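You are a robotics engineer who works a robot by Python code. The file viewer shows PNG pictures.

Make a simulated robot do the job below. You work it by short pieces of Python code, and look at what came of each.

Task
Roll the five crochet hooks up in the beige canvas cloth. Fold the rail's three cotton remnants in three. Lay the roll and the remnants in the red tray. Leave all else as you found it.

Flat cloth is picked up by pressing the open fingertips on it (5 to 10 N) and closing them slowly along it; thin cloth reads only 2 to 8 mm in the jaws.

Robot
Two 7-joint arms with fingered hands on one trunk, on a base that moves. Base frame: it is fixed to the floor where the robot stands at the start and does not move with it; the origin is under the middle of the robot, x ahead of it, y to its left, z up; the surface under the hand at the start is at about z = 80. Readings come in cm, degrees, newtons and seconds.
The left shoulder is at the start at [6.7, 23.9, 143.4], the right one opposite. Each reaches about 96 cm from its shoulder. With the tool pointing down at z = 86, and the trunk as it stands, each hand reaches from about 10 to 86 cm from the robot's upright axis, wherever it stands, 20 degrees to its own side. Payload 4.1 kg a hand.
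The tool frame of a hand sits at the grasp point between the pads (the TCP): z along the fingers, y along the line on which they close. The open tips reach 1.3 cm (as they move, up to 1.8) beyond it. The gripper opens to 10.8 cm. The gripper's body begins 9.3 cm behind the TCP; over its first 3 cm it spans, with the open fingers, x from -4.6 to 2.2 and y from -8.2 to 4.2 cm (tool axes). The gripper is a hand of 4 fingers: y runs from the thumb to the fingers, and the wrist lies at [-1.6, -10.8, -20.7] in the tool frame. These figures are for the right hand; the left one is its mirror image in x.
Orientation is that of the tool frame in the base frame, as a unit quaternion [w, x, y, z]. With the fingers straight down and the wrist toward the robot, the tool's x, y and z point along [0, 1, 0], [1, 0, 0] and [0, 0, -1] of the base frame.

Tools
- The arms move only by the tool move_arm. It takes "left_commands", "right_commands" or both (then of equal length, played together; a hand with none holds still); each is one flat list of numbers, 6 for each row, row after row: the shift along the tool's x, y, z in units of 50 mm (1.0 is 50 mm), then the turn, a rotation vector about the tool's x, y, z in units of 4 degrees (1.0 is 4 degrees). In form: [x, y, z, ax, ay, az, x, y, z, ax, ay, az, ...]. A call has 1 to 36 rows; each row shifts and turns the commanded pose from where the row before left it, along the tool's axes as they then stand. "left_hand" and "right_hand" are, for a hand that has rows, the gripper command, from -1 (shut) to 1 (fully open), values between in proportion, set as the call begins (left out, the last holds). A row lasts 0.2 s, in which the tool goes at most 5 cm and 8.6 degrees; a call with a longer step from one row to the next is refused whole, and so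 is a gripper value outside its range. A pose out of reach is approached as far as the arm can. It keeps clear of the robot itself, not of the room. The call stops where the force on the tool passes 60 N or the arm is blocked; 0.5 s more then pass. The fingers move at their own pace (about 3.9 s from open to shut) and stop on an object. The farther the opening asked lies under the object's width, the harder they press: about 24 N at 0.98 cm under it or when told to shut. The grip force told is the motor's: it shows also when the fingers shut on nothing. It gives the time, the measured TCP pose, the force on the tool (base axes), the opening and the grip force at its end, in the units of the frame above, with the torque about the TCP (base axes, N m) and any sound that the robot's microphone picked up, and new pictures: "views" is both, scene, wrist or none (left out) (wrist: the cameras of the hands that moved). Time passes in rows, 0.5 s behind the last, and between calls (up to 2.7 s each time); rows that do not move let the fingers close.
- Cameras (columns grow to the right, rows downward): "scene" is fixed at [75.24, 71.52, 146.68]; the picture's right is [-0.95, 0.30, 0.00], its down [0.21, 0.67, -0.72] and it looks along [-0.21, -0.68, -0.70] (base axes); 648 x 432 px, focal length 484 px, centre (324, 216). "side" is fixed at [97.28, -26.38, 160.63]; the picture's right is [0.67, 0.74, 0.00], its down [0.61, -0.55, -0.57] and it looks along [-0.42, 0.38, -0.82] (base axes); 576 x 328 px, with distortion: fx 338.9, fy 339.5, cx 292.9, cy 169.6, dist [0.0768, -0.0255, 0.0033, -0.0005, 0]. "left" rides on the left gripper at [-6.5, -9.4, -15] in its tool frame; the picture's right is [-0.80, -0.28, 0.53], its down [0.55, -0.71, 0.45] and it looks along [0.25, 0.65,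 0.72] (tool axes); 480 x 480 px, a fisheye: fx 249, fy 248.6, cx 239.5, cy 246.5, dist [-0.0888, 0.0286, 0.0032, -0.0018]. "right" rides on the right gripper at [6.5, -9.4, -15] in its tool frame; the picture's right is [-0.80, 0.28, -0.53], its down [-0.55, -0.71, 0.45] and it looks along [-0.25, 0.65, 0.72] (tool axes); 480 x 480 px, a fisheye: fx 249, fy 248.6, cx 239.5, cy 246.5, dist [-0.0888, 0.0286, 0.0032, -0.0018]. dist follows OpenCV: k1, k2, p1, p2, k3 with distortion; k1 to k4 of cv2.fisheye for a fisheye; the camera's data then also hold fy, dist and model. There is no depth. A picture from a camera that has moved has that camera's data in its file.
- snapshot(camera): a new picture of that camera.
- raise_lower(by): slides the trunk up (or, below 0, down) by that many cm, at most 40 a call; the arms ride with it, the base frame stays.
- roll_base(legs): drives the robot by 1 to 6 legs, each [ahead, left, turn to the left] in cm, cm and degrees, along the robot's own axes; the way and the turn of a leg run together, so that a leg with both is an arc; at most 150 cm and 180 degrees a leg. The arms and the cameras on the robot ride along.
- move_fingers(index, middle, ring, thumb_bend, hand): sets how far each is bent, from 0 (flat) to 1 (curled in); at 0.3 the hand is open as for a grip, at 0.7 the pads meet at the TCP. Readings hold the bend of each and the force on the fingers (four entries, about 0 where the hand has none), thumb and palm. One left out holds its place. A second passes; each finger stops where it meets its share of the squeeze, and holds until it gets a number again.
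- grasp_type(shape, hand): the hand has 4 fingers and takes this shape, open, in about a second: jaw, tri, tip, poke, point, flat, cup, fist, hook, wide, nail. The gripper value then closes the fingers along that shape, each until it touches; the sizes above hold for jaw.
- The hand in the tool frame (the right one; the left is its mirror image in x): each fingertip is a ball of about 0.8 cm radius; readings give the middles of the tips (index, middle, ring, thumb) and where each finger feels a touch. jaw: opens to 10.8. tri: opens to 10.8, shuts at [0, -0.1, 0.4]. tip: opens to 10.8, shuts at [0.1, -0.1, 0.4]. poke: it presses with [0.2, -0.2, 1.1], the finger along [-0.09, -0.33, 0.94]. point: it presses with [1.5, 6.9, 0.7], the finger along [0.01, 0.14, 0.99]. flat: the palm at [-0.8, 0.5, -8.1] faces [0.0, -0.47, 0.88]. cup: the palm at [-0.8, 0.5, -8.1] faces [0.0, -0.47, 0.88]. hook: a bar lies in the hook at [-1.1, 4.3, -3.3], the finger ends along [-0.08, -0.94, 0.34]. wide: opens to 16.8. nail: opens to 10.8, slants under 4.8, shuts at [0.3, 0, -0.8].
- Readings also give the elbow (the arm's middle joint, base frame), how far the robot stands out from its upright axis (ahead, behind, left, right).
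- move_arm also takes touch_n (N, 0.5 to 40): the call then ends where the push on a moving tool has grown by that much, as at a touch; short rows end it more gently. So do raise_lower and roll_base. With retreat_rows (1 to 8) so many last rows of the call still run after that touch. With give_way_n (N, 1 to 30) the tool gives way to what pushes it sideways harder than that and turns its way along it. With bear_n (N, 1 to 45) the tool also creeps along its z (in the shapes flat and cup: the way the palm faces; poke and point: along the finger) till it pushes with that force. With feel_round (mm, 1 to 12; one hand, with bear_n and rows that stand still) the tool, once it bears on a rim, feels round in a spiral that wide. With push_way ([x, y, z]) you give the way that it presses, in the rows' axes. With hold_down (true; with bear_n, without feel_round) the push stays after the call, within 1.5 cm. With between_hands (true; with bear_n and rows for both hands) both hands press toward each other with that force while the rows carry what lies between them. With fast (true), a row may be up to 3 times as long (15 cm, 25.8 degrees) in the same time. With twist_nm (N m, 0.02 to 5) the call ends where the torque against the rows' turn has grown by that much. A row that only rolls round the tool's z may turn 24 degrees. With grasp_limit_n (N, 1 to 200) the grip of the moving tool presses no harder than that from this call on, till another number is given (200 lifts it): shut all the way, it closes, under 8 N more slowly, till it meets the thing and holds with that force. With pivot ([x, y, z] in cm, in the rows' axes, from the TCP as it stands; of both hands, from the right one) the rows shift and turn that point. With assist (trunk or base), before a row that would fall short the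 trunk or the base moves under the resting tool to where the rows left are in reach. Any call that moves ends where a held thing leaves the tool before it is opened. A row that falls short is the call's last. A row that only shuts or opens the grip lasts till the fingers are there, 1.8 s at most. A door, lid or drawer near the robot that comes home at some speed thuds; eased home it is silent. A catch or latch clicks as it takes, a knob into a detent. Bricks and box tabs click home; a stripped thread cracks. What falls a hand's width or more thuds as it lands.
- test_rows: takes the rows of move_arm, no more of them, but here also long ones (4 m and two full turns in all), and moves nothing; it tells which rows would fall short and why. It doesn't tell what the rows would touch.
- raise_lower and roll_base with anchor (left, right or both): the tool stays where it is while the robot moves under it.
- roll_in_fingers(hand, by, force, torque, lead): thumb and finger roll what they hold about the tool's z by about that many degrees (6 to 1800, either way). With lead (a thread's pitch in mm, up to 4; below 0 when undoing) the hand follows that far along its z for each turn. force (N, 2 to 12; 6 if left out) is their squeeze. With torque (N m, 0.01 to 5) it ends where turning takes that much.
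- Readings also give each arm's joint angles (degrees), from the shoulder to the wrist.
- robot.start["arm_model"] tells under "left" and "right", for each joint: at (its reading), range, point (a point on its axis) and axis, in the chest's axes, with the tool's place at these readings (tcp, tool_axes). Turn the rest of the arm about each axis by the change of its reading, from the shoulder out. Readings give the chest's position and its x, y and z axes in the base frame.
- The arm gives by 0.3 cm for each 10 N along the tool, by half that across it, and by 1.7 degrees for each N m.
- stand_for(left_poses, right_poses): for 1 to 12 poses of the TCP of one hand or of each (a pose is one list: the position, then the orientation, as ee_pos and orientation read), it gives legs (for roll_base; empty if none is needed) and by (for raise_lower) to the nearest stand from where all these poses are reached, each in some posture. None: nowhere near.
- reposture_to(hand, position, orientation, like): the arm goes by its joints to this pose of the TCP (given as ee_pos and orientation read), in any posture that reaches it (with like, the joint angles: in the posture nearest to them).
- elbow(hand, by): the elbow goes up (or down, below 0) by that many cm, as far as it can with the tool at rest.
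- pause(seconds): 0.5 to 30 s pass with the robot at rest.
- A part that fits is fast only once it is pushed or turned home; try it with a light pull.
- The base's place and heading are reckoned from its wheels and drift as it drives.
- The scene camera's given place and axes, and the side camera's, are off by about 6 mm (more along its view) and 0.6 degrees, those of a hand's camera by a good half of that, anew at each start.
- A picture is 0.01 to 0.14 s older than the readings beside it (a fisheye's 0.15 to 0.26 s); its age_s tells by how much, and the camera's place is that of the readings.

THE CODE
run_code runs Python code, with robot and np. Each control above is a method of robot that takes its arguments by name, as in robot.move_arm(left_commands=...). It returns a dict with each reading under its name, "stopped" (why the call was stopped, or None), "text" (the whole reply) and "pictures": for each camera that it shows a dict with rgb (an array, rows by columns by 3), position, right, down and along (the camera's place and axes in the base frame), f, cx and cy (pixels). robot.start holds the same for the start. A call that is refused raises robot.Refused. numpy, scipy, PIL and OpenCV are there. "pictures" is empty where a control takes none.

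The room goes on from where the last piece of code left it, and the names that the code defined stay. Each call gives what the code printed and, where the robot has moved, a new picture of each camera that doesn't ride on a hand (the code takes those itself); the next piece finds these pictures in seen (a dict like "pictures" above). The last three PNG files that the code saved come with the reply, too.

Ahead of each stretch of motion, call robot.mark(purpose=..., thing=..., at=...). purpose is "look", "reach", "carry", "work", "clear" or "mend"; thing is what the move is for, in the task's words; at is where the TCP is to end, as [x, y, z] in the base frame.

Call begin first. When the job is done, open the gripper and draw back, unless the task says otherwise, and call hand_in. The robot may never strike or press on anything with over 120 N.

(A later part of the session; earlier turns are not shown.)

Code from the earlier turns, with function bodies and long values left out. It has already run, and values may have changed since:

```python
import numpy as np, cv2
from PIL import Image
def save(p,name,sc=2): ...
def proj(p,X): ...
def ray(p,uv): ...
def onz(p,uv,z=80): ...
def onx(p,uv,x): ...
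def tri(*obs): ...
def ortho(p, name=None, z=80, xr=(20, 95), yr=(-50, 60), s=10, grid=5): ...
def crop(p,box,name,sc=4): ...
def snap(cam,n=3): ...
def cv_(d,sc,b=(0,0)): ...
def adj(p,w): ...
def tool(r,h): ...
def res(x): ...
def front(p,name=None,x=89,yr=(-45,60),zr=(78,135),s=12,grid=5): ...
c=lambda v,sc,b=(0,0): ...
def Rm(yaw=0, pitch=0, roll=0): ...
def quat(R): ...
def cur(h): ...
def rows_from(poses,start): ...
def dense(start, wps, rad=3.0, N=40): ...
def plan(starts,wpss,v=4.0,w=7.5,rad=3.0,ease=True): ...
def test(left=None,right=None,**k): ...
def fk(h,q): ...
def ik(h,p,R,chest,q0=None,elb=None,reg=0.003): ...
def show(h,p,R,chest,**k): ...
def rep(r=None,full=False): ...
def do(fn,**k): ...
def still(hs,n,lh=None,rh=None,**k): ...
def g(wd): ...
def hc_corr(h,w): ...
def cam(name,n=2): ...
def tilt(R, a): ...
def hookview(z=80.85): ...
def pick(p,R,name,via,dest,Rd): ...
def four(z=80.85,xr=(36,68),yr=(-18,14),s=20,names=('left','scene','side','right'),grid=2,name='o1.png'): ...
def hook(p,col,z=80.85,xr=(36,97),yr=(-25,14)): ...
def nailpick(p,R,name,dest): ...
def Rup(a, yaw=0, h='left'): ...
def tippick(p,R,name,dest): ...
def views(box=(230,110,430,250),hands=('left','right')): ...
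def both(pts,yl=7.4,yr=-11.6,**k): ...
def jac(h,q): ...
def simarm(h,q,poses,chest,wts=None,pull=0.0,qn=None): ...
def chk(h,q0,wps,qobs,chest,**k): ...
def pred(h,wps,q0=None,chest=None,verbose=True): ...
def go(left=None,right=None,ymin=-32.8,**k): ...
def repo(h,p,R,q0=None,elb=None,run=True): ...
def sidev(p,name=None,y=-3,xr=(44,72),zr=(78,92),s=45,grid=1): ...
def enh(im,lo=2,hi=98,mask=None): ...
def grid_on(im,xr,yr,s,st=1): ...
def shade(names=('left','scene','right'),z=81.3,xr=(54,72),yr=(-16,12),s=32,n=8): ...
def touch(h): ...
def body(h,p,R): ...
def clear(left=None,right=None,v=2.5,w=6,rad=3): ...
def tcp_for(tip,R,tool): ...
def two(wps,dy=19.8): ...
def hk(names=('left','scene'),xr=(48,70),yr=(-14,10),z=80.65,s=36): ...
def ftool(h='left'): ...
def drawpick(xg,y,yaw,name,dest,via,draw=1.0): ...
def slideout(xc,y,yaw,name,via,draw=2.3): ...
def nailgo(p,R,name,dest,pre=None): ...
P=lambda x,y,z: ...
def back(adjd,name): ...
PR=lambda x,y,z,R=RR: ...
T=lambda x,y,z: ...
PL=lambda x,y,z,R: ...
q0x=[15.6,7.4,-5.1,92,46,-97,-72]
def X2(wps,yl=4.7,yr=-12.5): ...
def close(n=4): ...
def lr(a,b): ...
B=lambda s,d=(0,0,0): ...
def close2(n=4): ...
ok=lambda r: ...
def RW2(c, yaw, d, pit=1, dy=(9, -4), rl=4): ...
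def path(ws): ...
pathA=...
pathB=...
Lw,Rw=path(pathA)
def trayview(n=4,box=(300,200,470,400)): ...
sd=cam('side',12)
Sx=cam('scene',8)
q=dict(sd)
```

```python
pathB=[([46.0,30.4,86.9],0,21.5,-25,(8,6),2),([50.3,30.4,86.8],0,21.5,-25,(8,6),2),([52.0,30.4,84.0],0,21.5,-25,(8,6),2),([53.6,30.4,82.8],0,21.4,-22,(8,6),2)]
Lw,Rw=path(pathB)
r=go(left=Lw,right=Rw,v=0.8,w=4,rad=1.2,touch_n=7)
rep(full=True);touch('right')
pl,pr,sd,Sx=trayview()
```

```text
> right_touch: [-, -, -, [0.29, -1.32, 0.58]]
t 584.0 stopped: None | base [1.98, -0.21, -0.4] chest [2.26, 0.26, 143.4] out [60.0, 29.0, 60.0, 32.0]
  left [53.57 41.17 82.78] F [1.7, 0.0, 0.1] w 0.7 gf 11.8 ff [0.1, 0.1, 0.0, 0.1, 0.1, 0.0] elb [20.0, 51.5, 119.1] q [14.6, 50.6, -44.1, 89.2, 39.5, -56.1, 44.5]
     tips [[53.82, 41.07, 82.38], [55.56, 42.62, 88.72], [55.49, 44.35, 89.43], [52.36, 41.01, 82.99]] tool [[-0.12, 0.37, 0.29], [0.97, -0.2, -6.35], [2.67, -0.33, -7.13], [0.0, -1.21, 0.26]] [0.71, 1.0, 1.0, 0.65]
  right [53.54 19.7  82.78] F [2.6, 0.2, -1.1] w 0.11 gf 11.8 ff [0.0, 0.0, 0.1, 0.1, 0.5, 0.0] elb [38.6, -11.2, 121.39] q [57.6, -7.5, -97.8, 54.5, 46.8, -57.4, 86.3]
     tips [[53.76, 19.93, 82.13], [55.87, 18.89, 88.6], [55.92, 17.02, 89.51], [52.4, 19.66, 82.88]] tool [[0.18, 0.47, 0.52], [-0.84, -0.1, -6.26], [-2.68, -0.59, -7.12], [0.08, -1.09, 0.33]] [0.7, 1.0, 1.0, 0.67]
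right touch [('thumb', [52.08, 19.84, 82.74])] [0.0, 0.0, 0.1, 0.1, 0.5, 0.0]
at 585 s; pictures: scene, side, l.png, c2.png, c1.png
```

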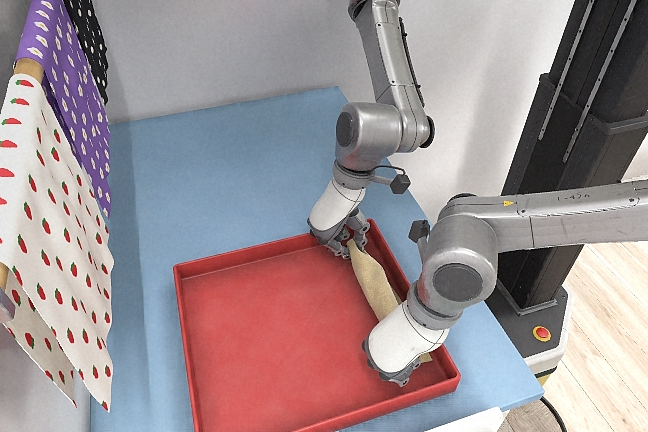

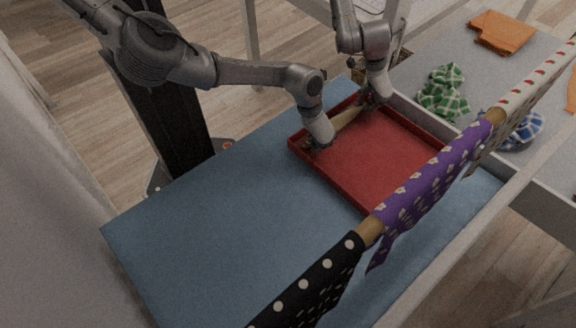

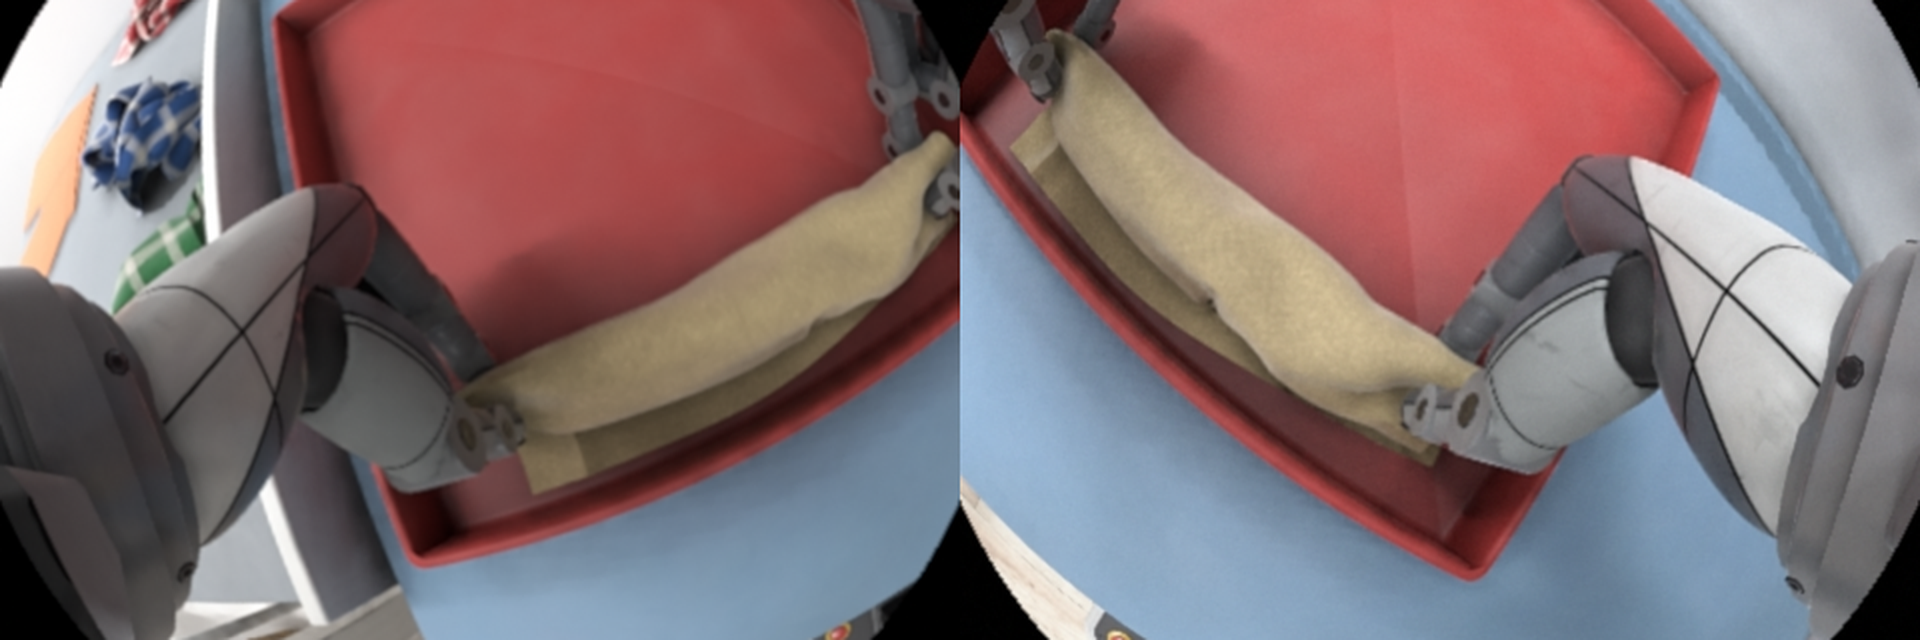

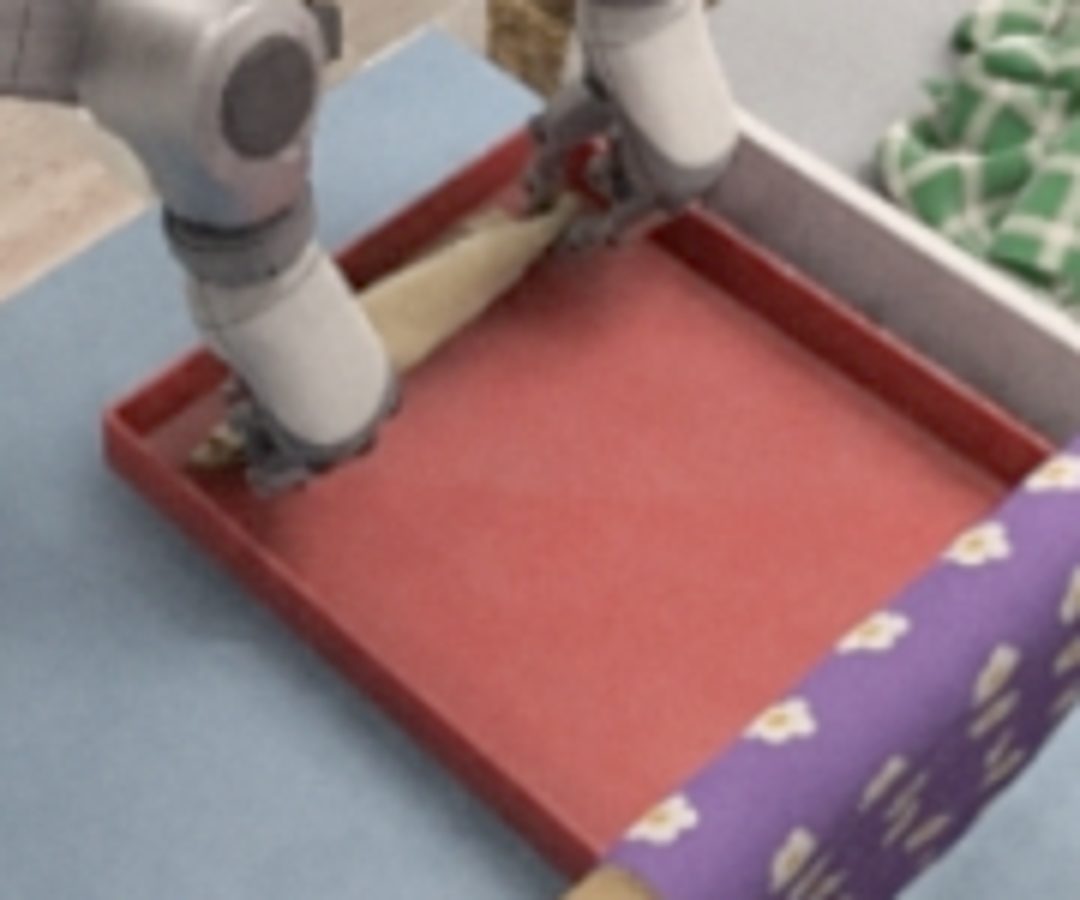

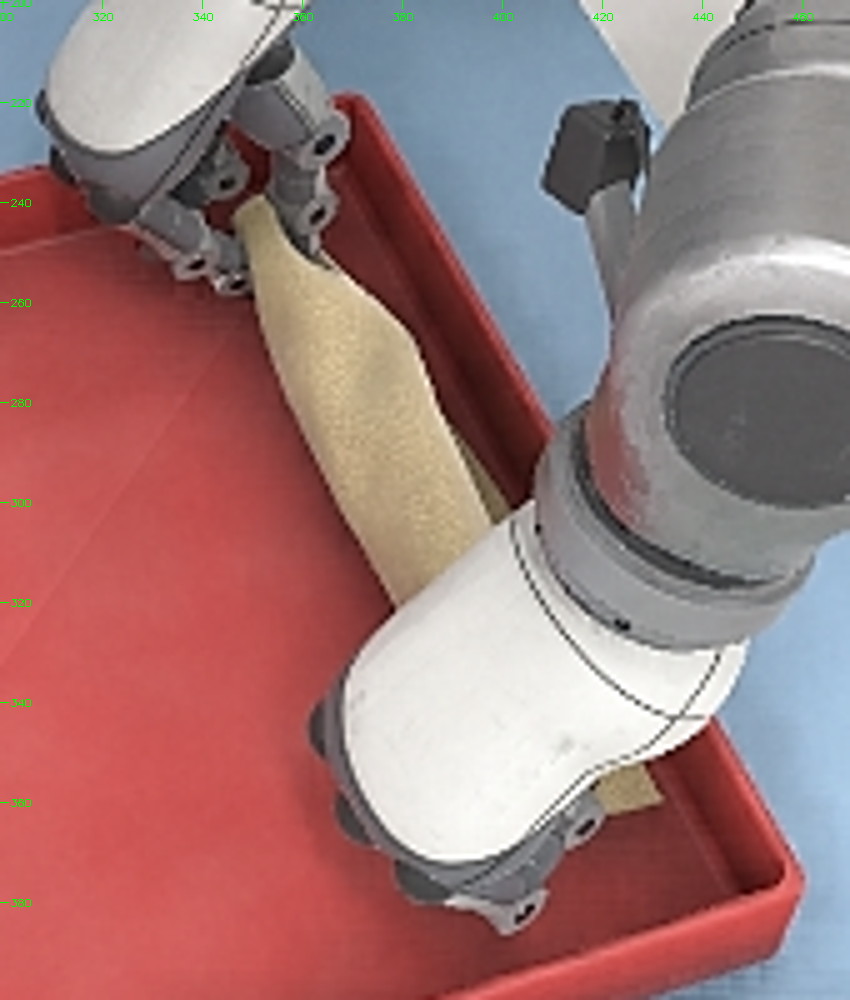

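```python
Lw,Rw=path([([53.4,30.4,82.35],0,21.3,-15,(8,6),2)])
r=go(left=Lw,right=Rw,v=0.25,w=2.5,ease=False,touch_n=6)
robot.mark(purpose='clear',thing='roll',at=[54,30.4,90])
Lw,Rw=path([([53.6,30.4,82.5],0,21.3,-15,(8,6),2),([53.8,30.4,83.0],0,21.5,-15,(8,6),2)])
r=go(left=Lw,right=Rw,lh=g(3.0),rh=g(3.0),v=0.14,w=2.5,ease=False,touch_n=8)
rep(full=True);touch('right')
Lw,Rw=path([([53.9,30.4,86],0,22,-14,(8,6),2),([53.5,30.4,90],0,22.5,-8,(8,6),2)])
r=go(left=Lw,right=Rw,v=1.2,w=3)
rep()
pl,pr,sd,Sx=trayview()
```

```text
> right_touch: [-, -, -, [0.43, -1.44, 1.08]]
t 591.9 stopped: None | base [1.98, -0.21, -0.4] chest [2.24, 0.25, 143.4] out [59.0, 29.0, 60.0, 31.0]
  left [53.73 41.21 83.03] F [0.7, -0.4, -1.3] w 3.21 gf 0.1 ff [0.0, 0.1, 0.0, 0.0, 0.1, 0.0] elb [17.6, 51.6, 118.29] q [10.3, 50.4, -42.0, 91.8, 30.9, -51.7, 48.4]
     tips [[55.84, 41.46, 82.07], [54.51, 42.36, 88.07], [54.06, 44.18, 88.94], [51.35, 40.99, 83.36]] tool [[-0.01, 2.3, 0.37], [0.87, -0.44, -5.14], [2.7, -0.87, -5.98], [0.1, -2.39, 0.31]] [0.58, 0.93, 0.95, 0.58]
  right [53.83 19.56 82.92] F [0.7, -0.8, -2.0] w 2.99 gf 0.0 ff [0.0, 0.0, 0.0, 0.0, 0.0, 0.0] elb [38.6, -12.7, 120.6] q [56.3, -5.5, -99.5, 59.1, 36.7, -58.1, 94.1]
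     tips [[55.92, 19.82, 81.9], [54.88, 18.51, 87.89], [55.0, 16.76, 88.81], [51.46, 19.15, 83.25]] tool [[0.0, 2.3, 0.42], [-0.97, -0.44, -5.08], [-2.69, -0.77, -6.01], [-0.15, -2.4, 0.32]] [0.58, 0.93, 0.95, 0.59]
right touch [] [0.0, 0.0, 0.0, 0.0, 0.0, 0.0]
t 593.8 stopped: None | base [1.98, -0.21, -0.4] chest [2.22, 0.25, 143.45] out [58.0, 29.0, 63.0, 31.0]
  left [53.53 41.6  89.99] F [2.1, 1.2, -1.2] w 3.19 gf 0.0 ff [0.0, 0.0, 0.0, 0.0, 0.0, 0.0] elb [14.2, 54.2, 120.6] q [4.6, 55.6, -36.2, 104.8, 24.7, -53.5, 54.2]
  right [53.5  19.1  89.99] F [1.4, 1.7, -2.2] w 2.99 gf 0.1 ff [0.1, 0.0, 0.1, 0.1, 0.0, 0.0] elb [41.5, -16.4, 123.0] q [60.0, 1.4, -98.3, 77.9, 27.9, -69.6, 103.6]
at 594 s; pictures: scene, side, l.png, c2.png, c1.png
```

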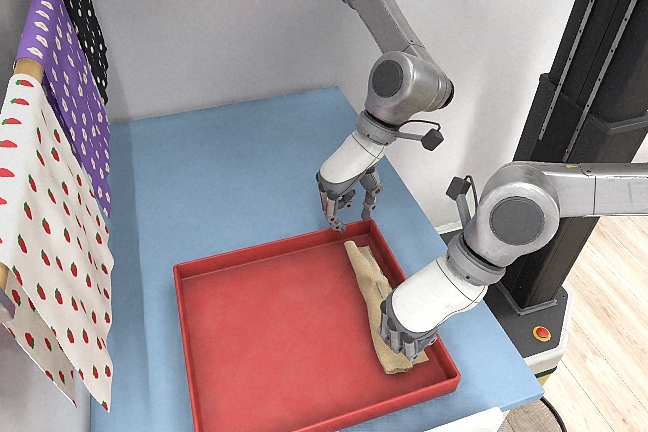

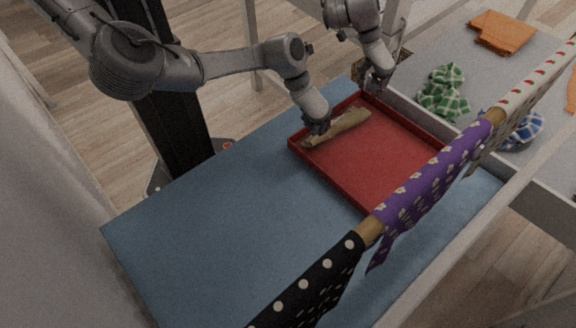

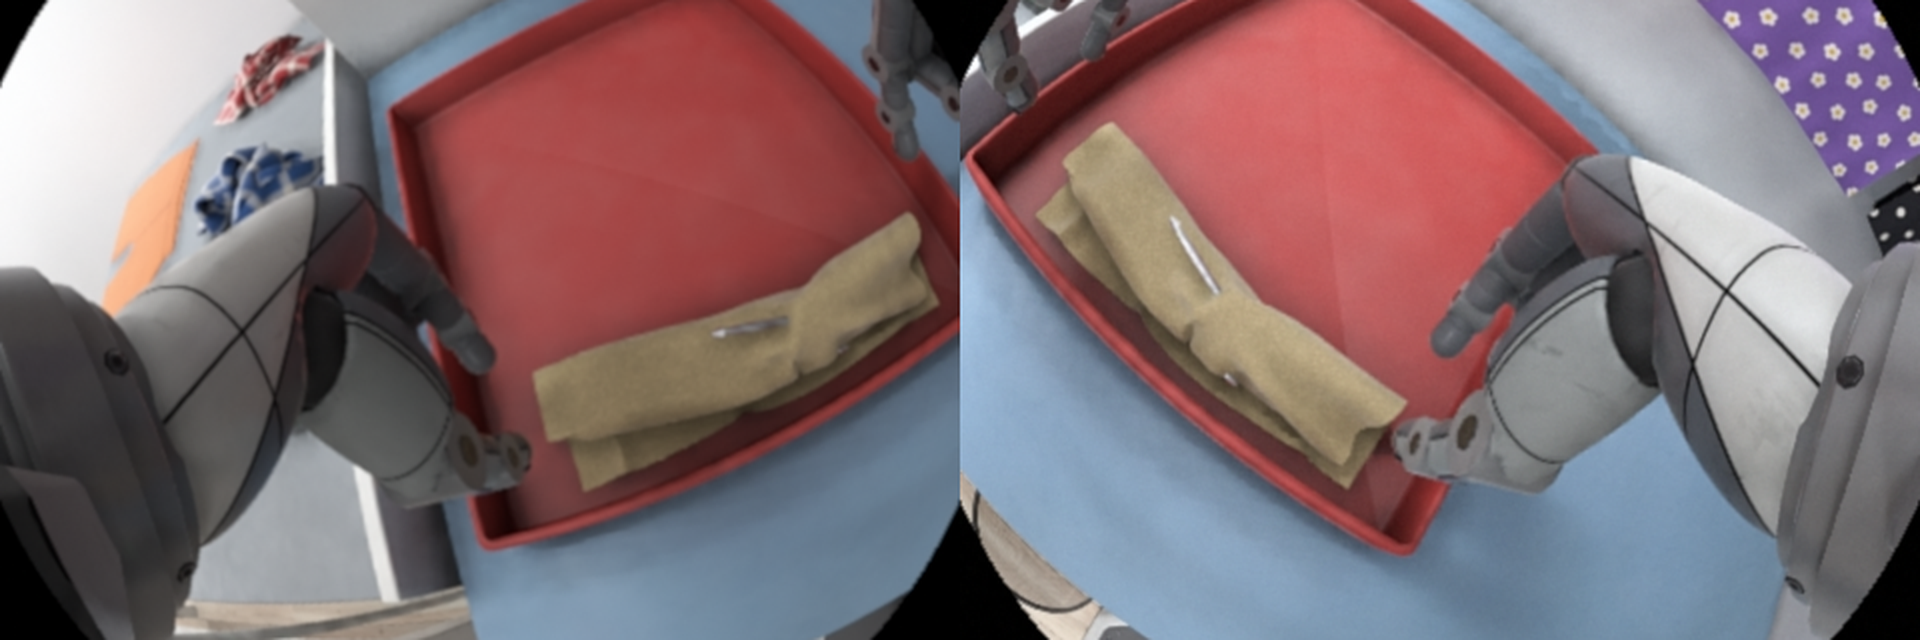

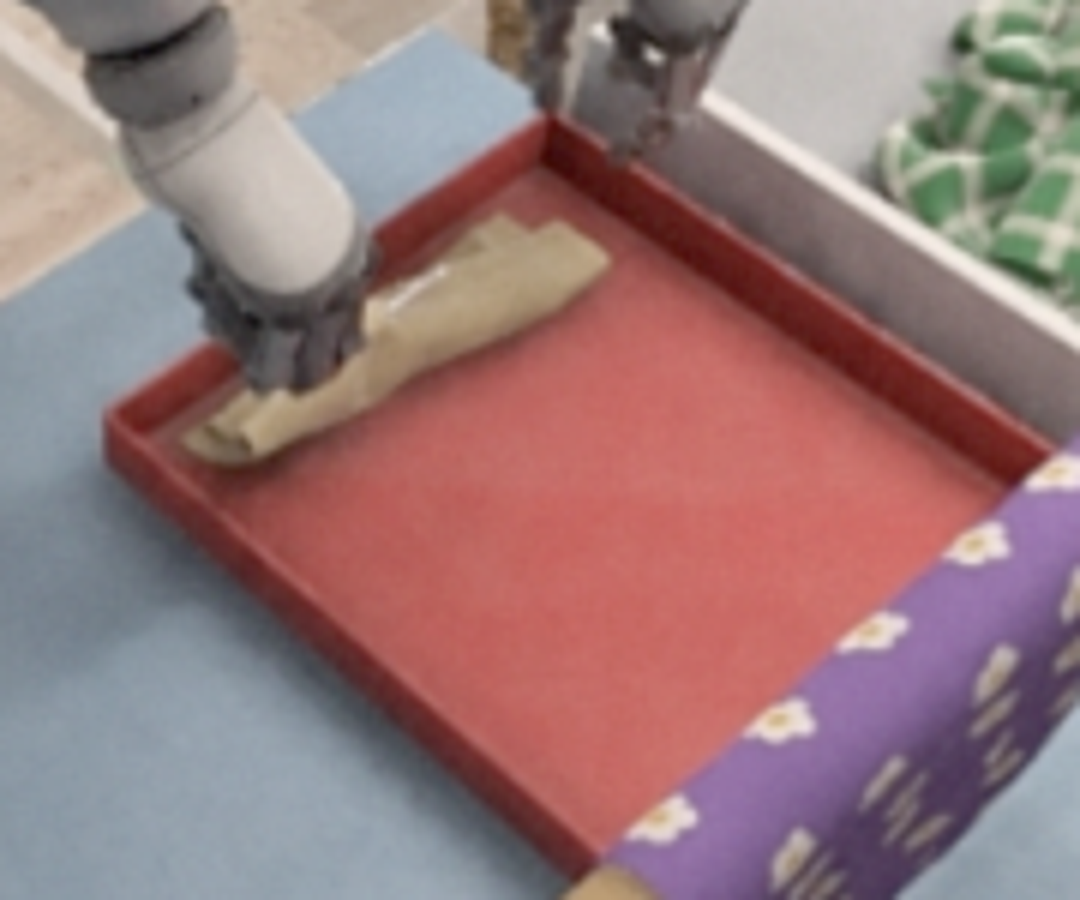

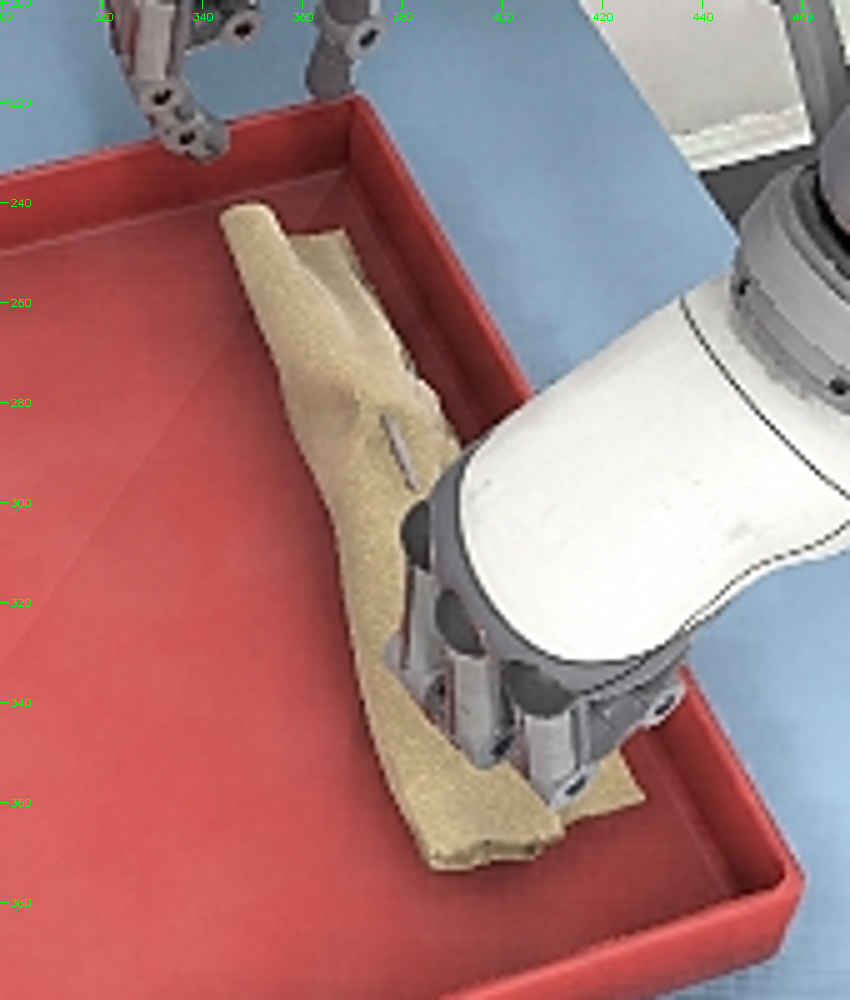

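```python
pl=cam('left',6);pr=cam('right',6);sd=cam('side',8);Sx=cam('scene',6)
crop(pl,(255,190,480,355),'c1.png',6);crop(pr,(25,150,240,355),'c2.png',5)
ims=[ortho(p,None,z=82.5,xr=(46,62),yr=(14,47),s=24,grid=2) for p in (pl,Sx,sd,pr)]
Image.fromarray(np.vstack([np.hstack(ims[:2]),np.hstack(ims[2:])])).save('o1.png')
print('tip',tri((pl,(356,267)),(pr,(106,208))),'exit',tri((pl,(394,261)),(pr,(129.5,246))))
```

```text
tip (array([53.55, 32.48, 85.81]), [0.09, 0.09]) exit (array([52.76, 28.58, 84.43]), [0.13, 0.13])
at 594 s; pictures: c1.png, c2.png, o1.png
```

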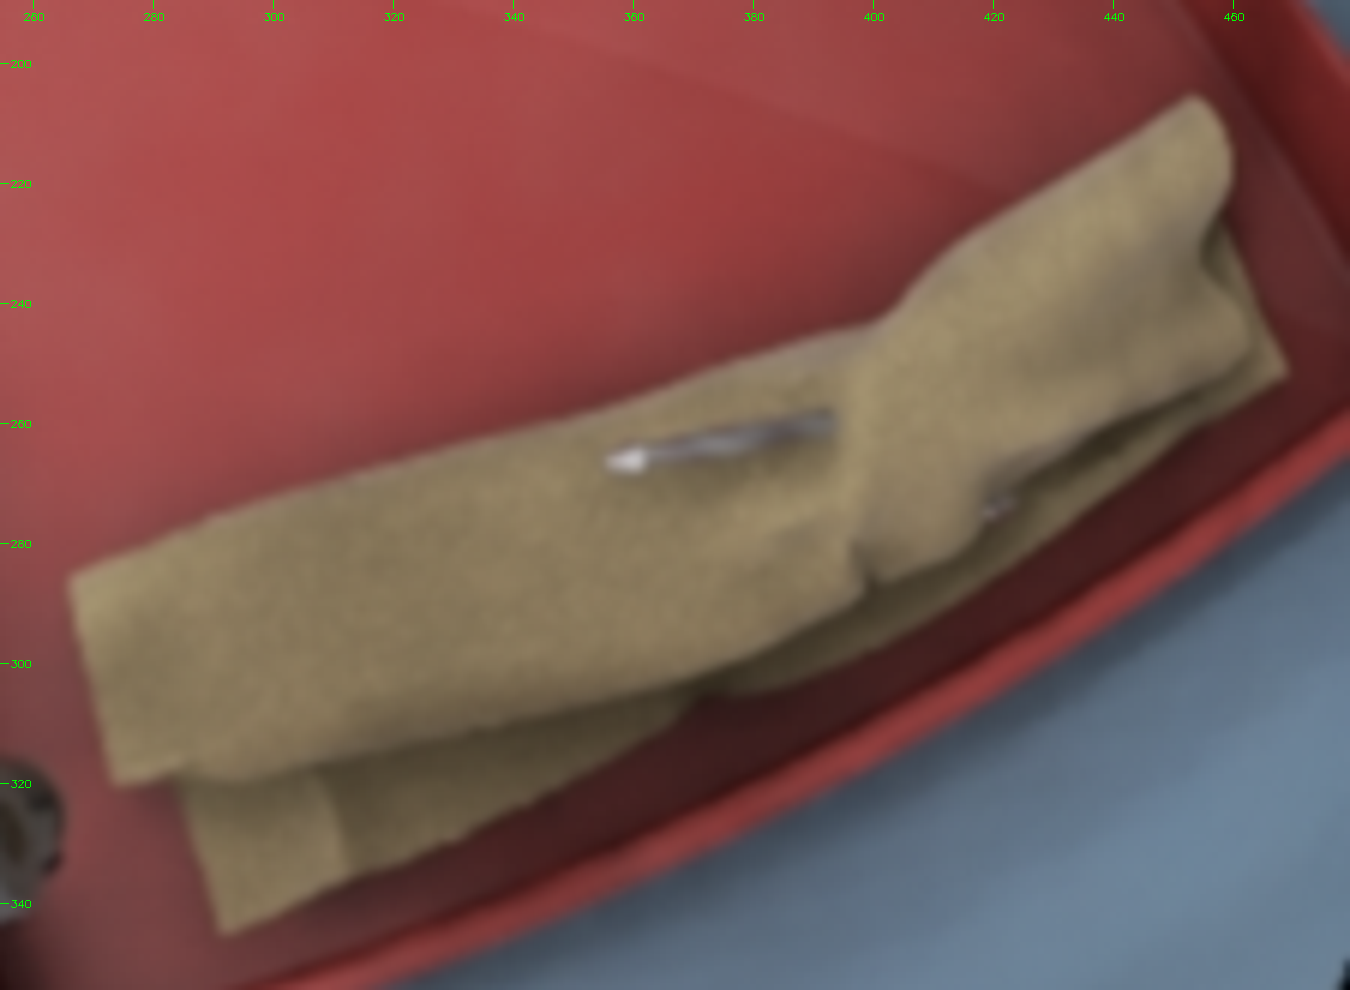

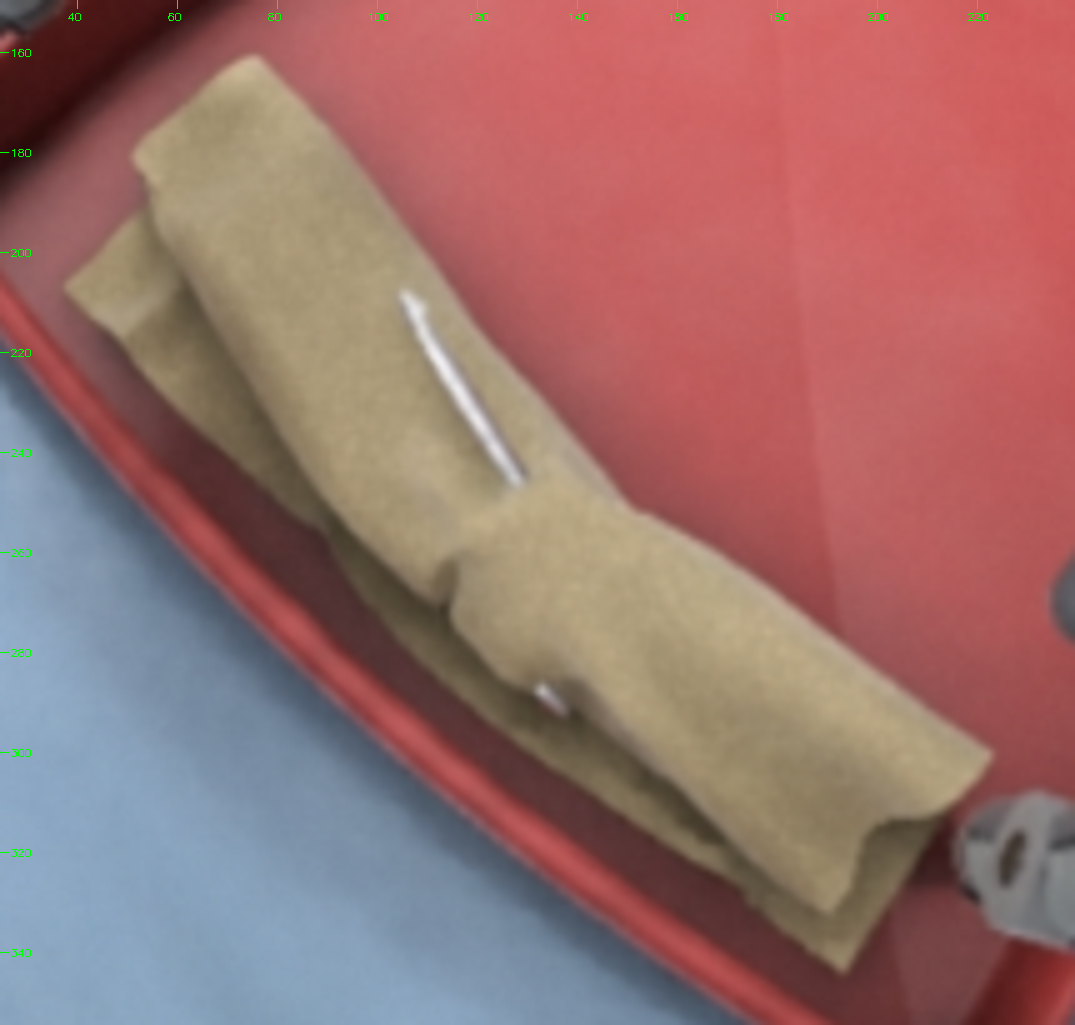

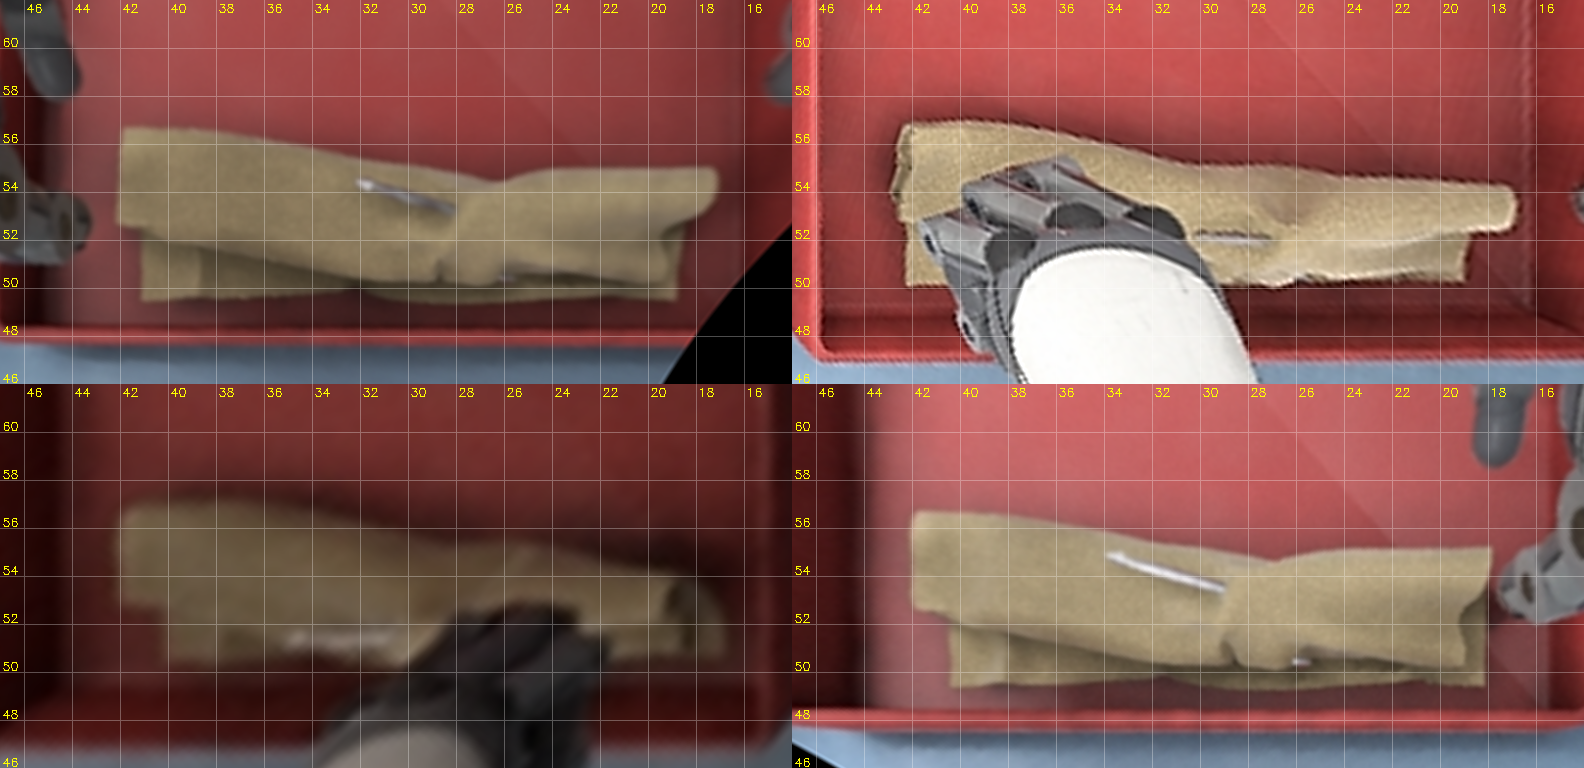

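```python
pl=cam('left',5);pr=cam('right',5);sd=cam('side',10);Sx=cam('scene',8)
print('L far top',tri((pl,(266,286)),(pr,(76,161))),'L near',tri((pl,(274,320)),(pr,(51,181))),'L tail',tri((pl,(291.5,345)),(pr,(38,207))))
print('R loop top',tri((pl,(453,205)),(pr,(223,300))),'R near',tri((pl,(463,246)),(pr,(191,332))),'R tail',tri((pl,(469,251)),(pr,(193,344))),'notch',tri((pl,(455,231)),(pr,(198,315))))
crop(Sx,(370,340,440,385),'c1.png',14)
q=dict(sd);q['rgb']=np.clip((sd['rgb']/255.)**0.7*330,0,255).astype(np.uint8);crop(q,(290,120,340,160),'c2.png',20)
```

```text
L far top (array([56.82, 41.97, 82.15]), [0.03, 0.03]) L near (array([52.86, 42.32, 81.84]), [0.01, 0.01]) L tail (array([49.73, 41.58, 80.64]), [0.04, 0.04])
R loop top (array([54.71, 18.24, 83.76]), [0.0, 0.0]) R near (array([50.54, 18.82, 81.72]), [0.01, 0.01]) R tail (array([49.73, 17.74, 80.78]), [0.01, 0.01]) notch (array([52.32, 19.3 , 82.52]), [0.06, 0.06])
at 594 s; pictures: c1.png, c2.png
```

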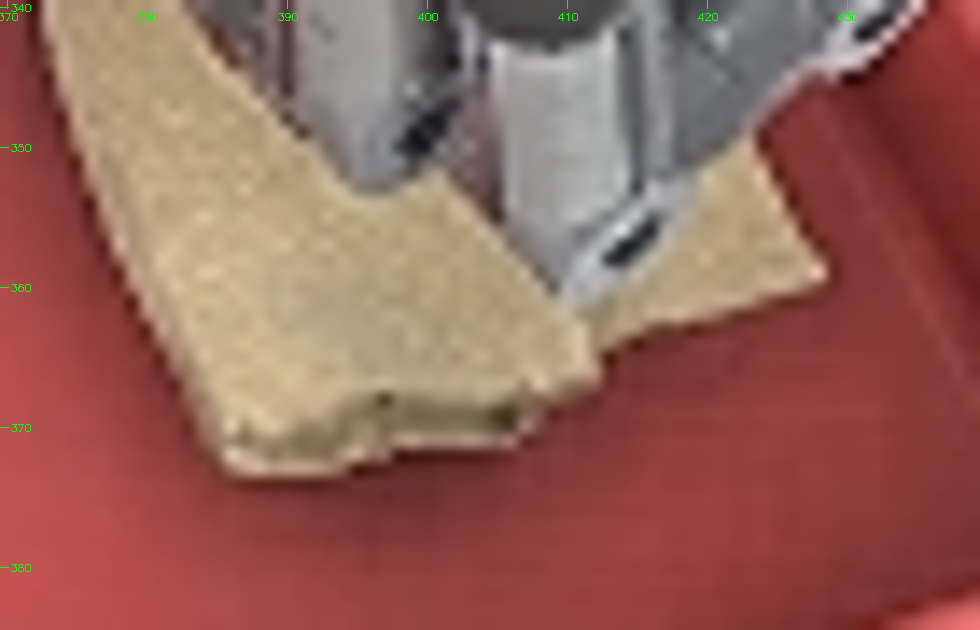

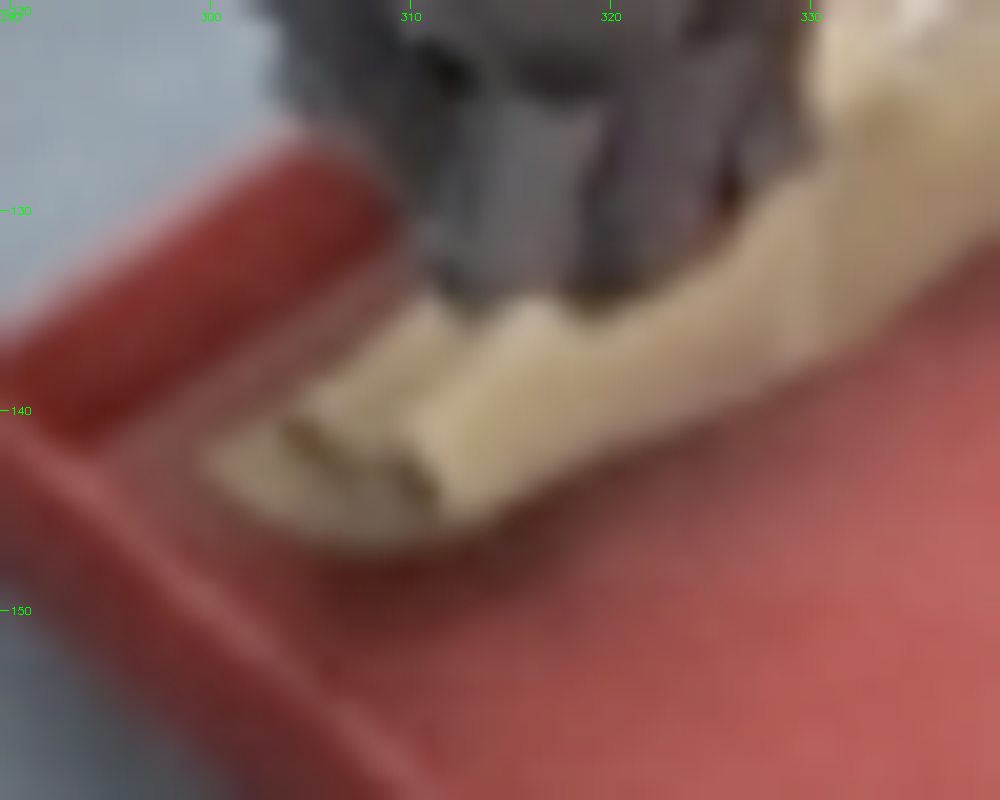

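```python
RX=Rm(-70,0,0)
w_=[([52,40,87],Rm(-40,-2,0)),([50.95,39.4,84.5],RX),([50.95,39.4,81.8],RX)]
pred('left',w_);print(test(w_,None)['text'][:200]);clear(w_,None)
repo('left',[50.95,39.4,87],RX,q0=q0x,elb=38,run=False)
repo('left',[50.95,39.4,87],RX,q0=q0x,elb=45,run=False)
```

```text
left q [ 30.  62. -69.  82. 115. -31. -77.] elbow [ 25.7  55.1 127.4] elbow y range 54.8 58.0 zmin 120.9 wrist y 43.4 50.1 zmin 102.5
every row is in reach
left fingertips at the last pose, as now bent (base frame): [[51.7, 37.3, 81.4], [51.7, 40.1, 86.9], [53.2, 41.1, 87.8], [50.2, 41.8, 81.5]]
clear [ 5.6  6.1  6.8  7.6  8.5  9.5 10.6 11.7 12.8 13.9 14.2 13.9 13.6 13.6
 13.7]
left q [  7.  20.  13.  90.  55. -93. -76.] err 0.00 tcp lo [51.  39.4 87. ] hi [54.4 44.  90.6] elbow y 38.0 54.6 wrist y 43.2 50.1
left q [  4.  32.  -1.  91.  67. -80. -69.] err 0.00 tcp lo [50.9 39.4 87. ] hi [53.3 43.4 90.4] elbow y 44.6 54.6 wrist y 43.2 50.1
at 594 s; pictures: scene, side
```

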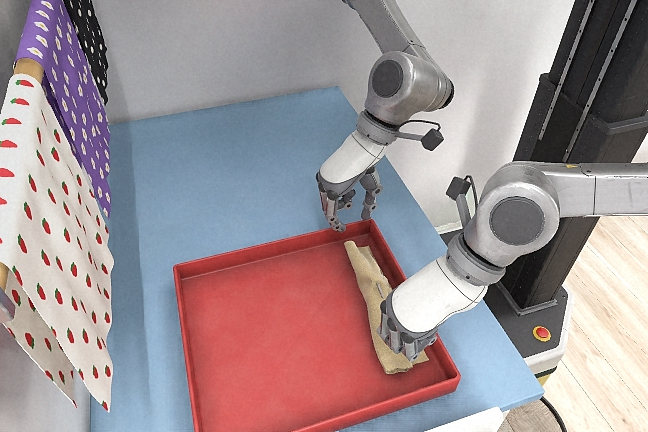

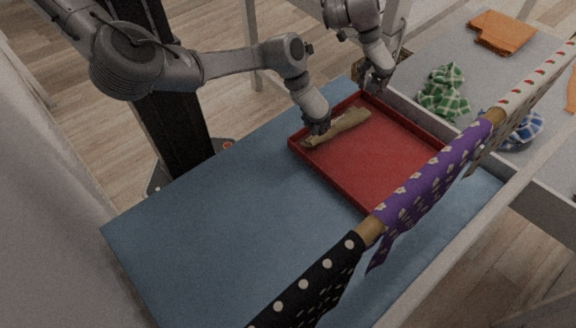

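```python
robot.mark(purpose='mend',thing='beige canvas cloth',at=[50.95,39.4,81.8])
repo('left',[50.95,39.4,86.5],RX,q0=q0x,elb=40)
go(left=[([50.95,39.4,83.0],RX)],lh=g(1.7),v=0.8,touch_n=6)
rep(full=True)
pl=cam('left',4);pr=cam('right',4)
crop(pl,(170,220,340,390),'c1.png',6);crop(pr,(0,120,160,280),'c2.png',6)
```

```text
left q [  6.  24.   9.  89.  59. -89. -74.] err 0.00 tcp lo [51.  39.4 86.5] hi [53.9 43.8 90.4] elbow y 39.9 54.6 wrist y 43.2 50.1
t 599.8 stopped: None | base [1.98, -0.21, -0.4] chest [2.24, 0.19, 143.38] out [58.0, 29.0, 56.0, 31.0]
  left [51.03 39.43 82.98] F [2.2, 0.3, 0.8] w 1.67 gf 0.1 ff [0.0, 0.0, 0.1, 0.2, 0.0, 0.0] elb [16.3, 38.9, 108.8] q [6.2, 22.8, 8.5, 83.7, 57.9, -85.1, -78.5]
     tips [[51.56, 37.95, 82.64], [51.8, 40.13, 88.11], [53.25, 41.2, 88.96], [50.44, 41.03, 82.71]] tool [[-0.02, 1.57, 0.35], [0.97, -0.37, -5.13], [2.7, -0.87, -5.98], [0.0, -1.71, 0.26]] [0.64, 0.93, 0.95, 0.64]
  right [53.42 19.15 90.  ] F [2.7, 0.4, -0.8] w 2.99 gf 0.1 ff [0.2, 0.0, 0.1, 0.0, 0.0, 0.0] elb [41.5, -16.4, 122.9] q [60.0, 1.3, -98.2, 78.0, 28.0, -69.8, 103.6]
     tips [[55.62, 19.42, 89.27], [53.81, 18.04, 95.06], [53.8, 16.28, 95.96], [51.03, 18.74, 90.01]] tool [[0.0, 2.3, 0.42], [-0.97, -0.44, -5.08], [-2.69, -0.77, -6.01], [-0.15, -2.4, 0.32]] [0.58, 0.93, 0.95, 0.59]
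at 601 s; pictures: scene, side, c1.png, c2.png
```

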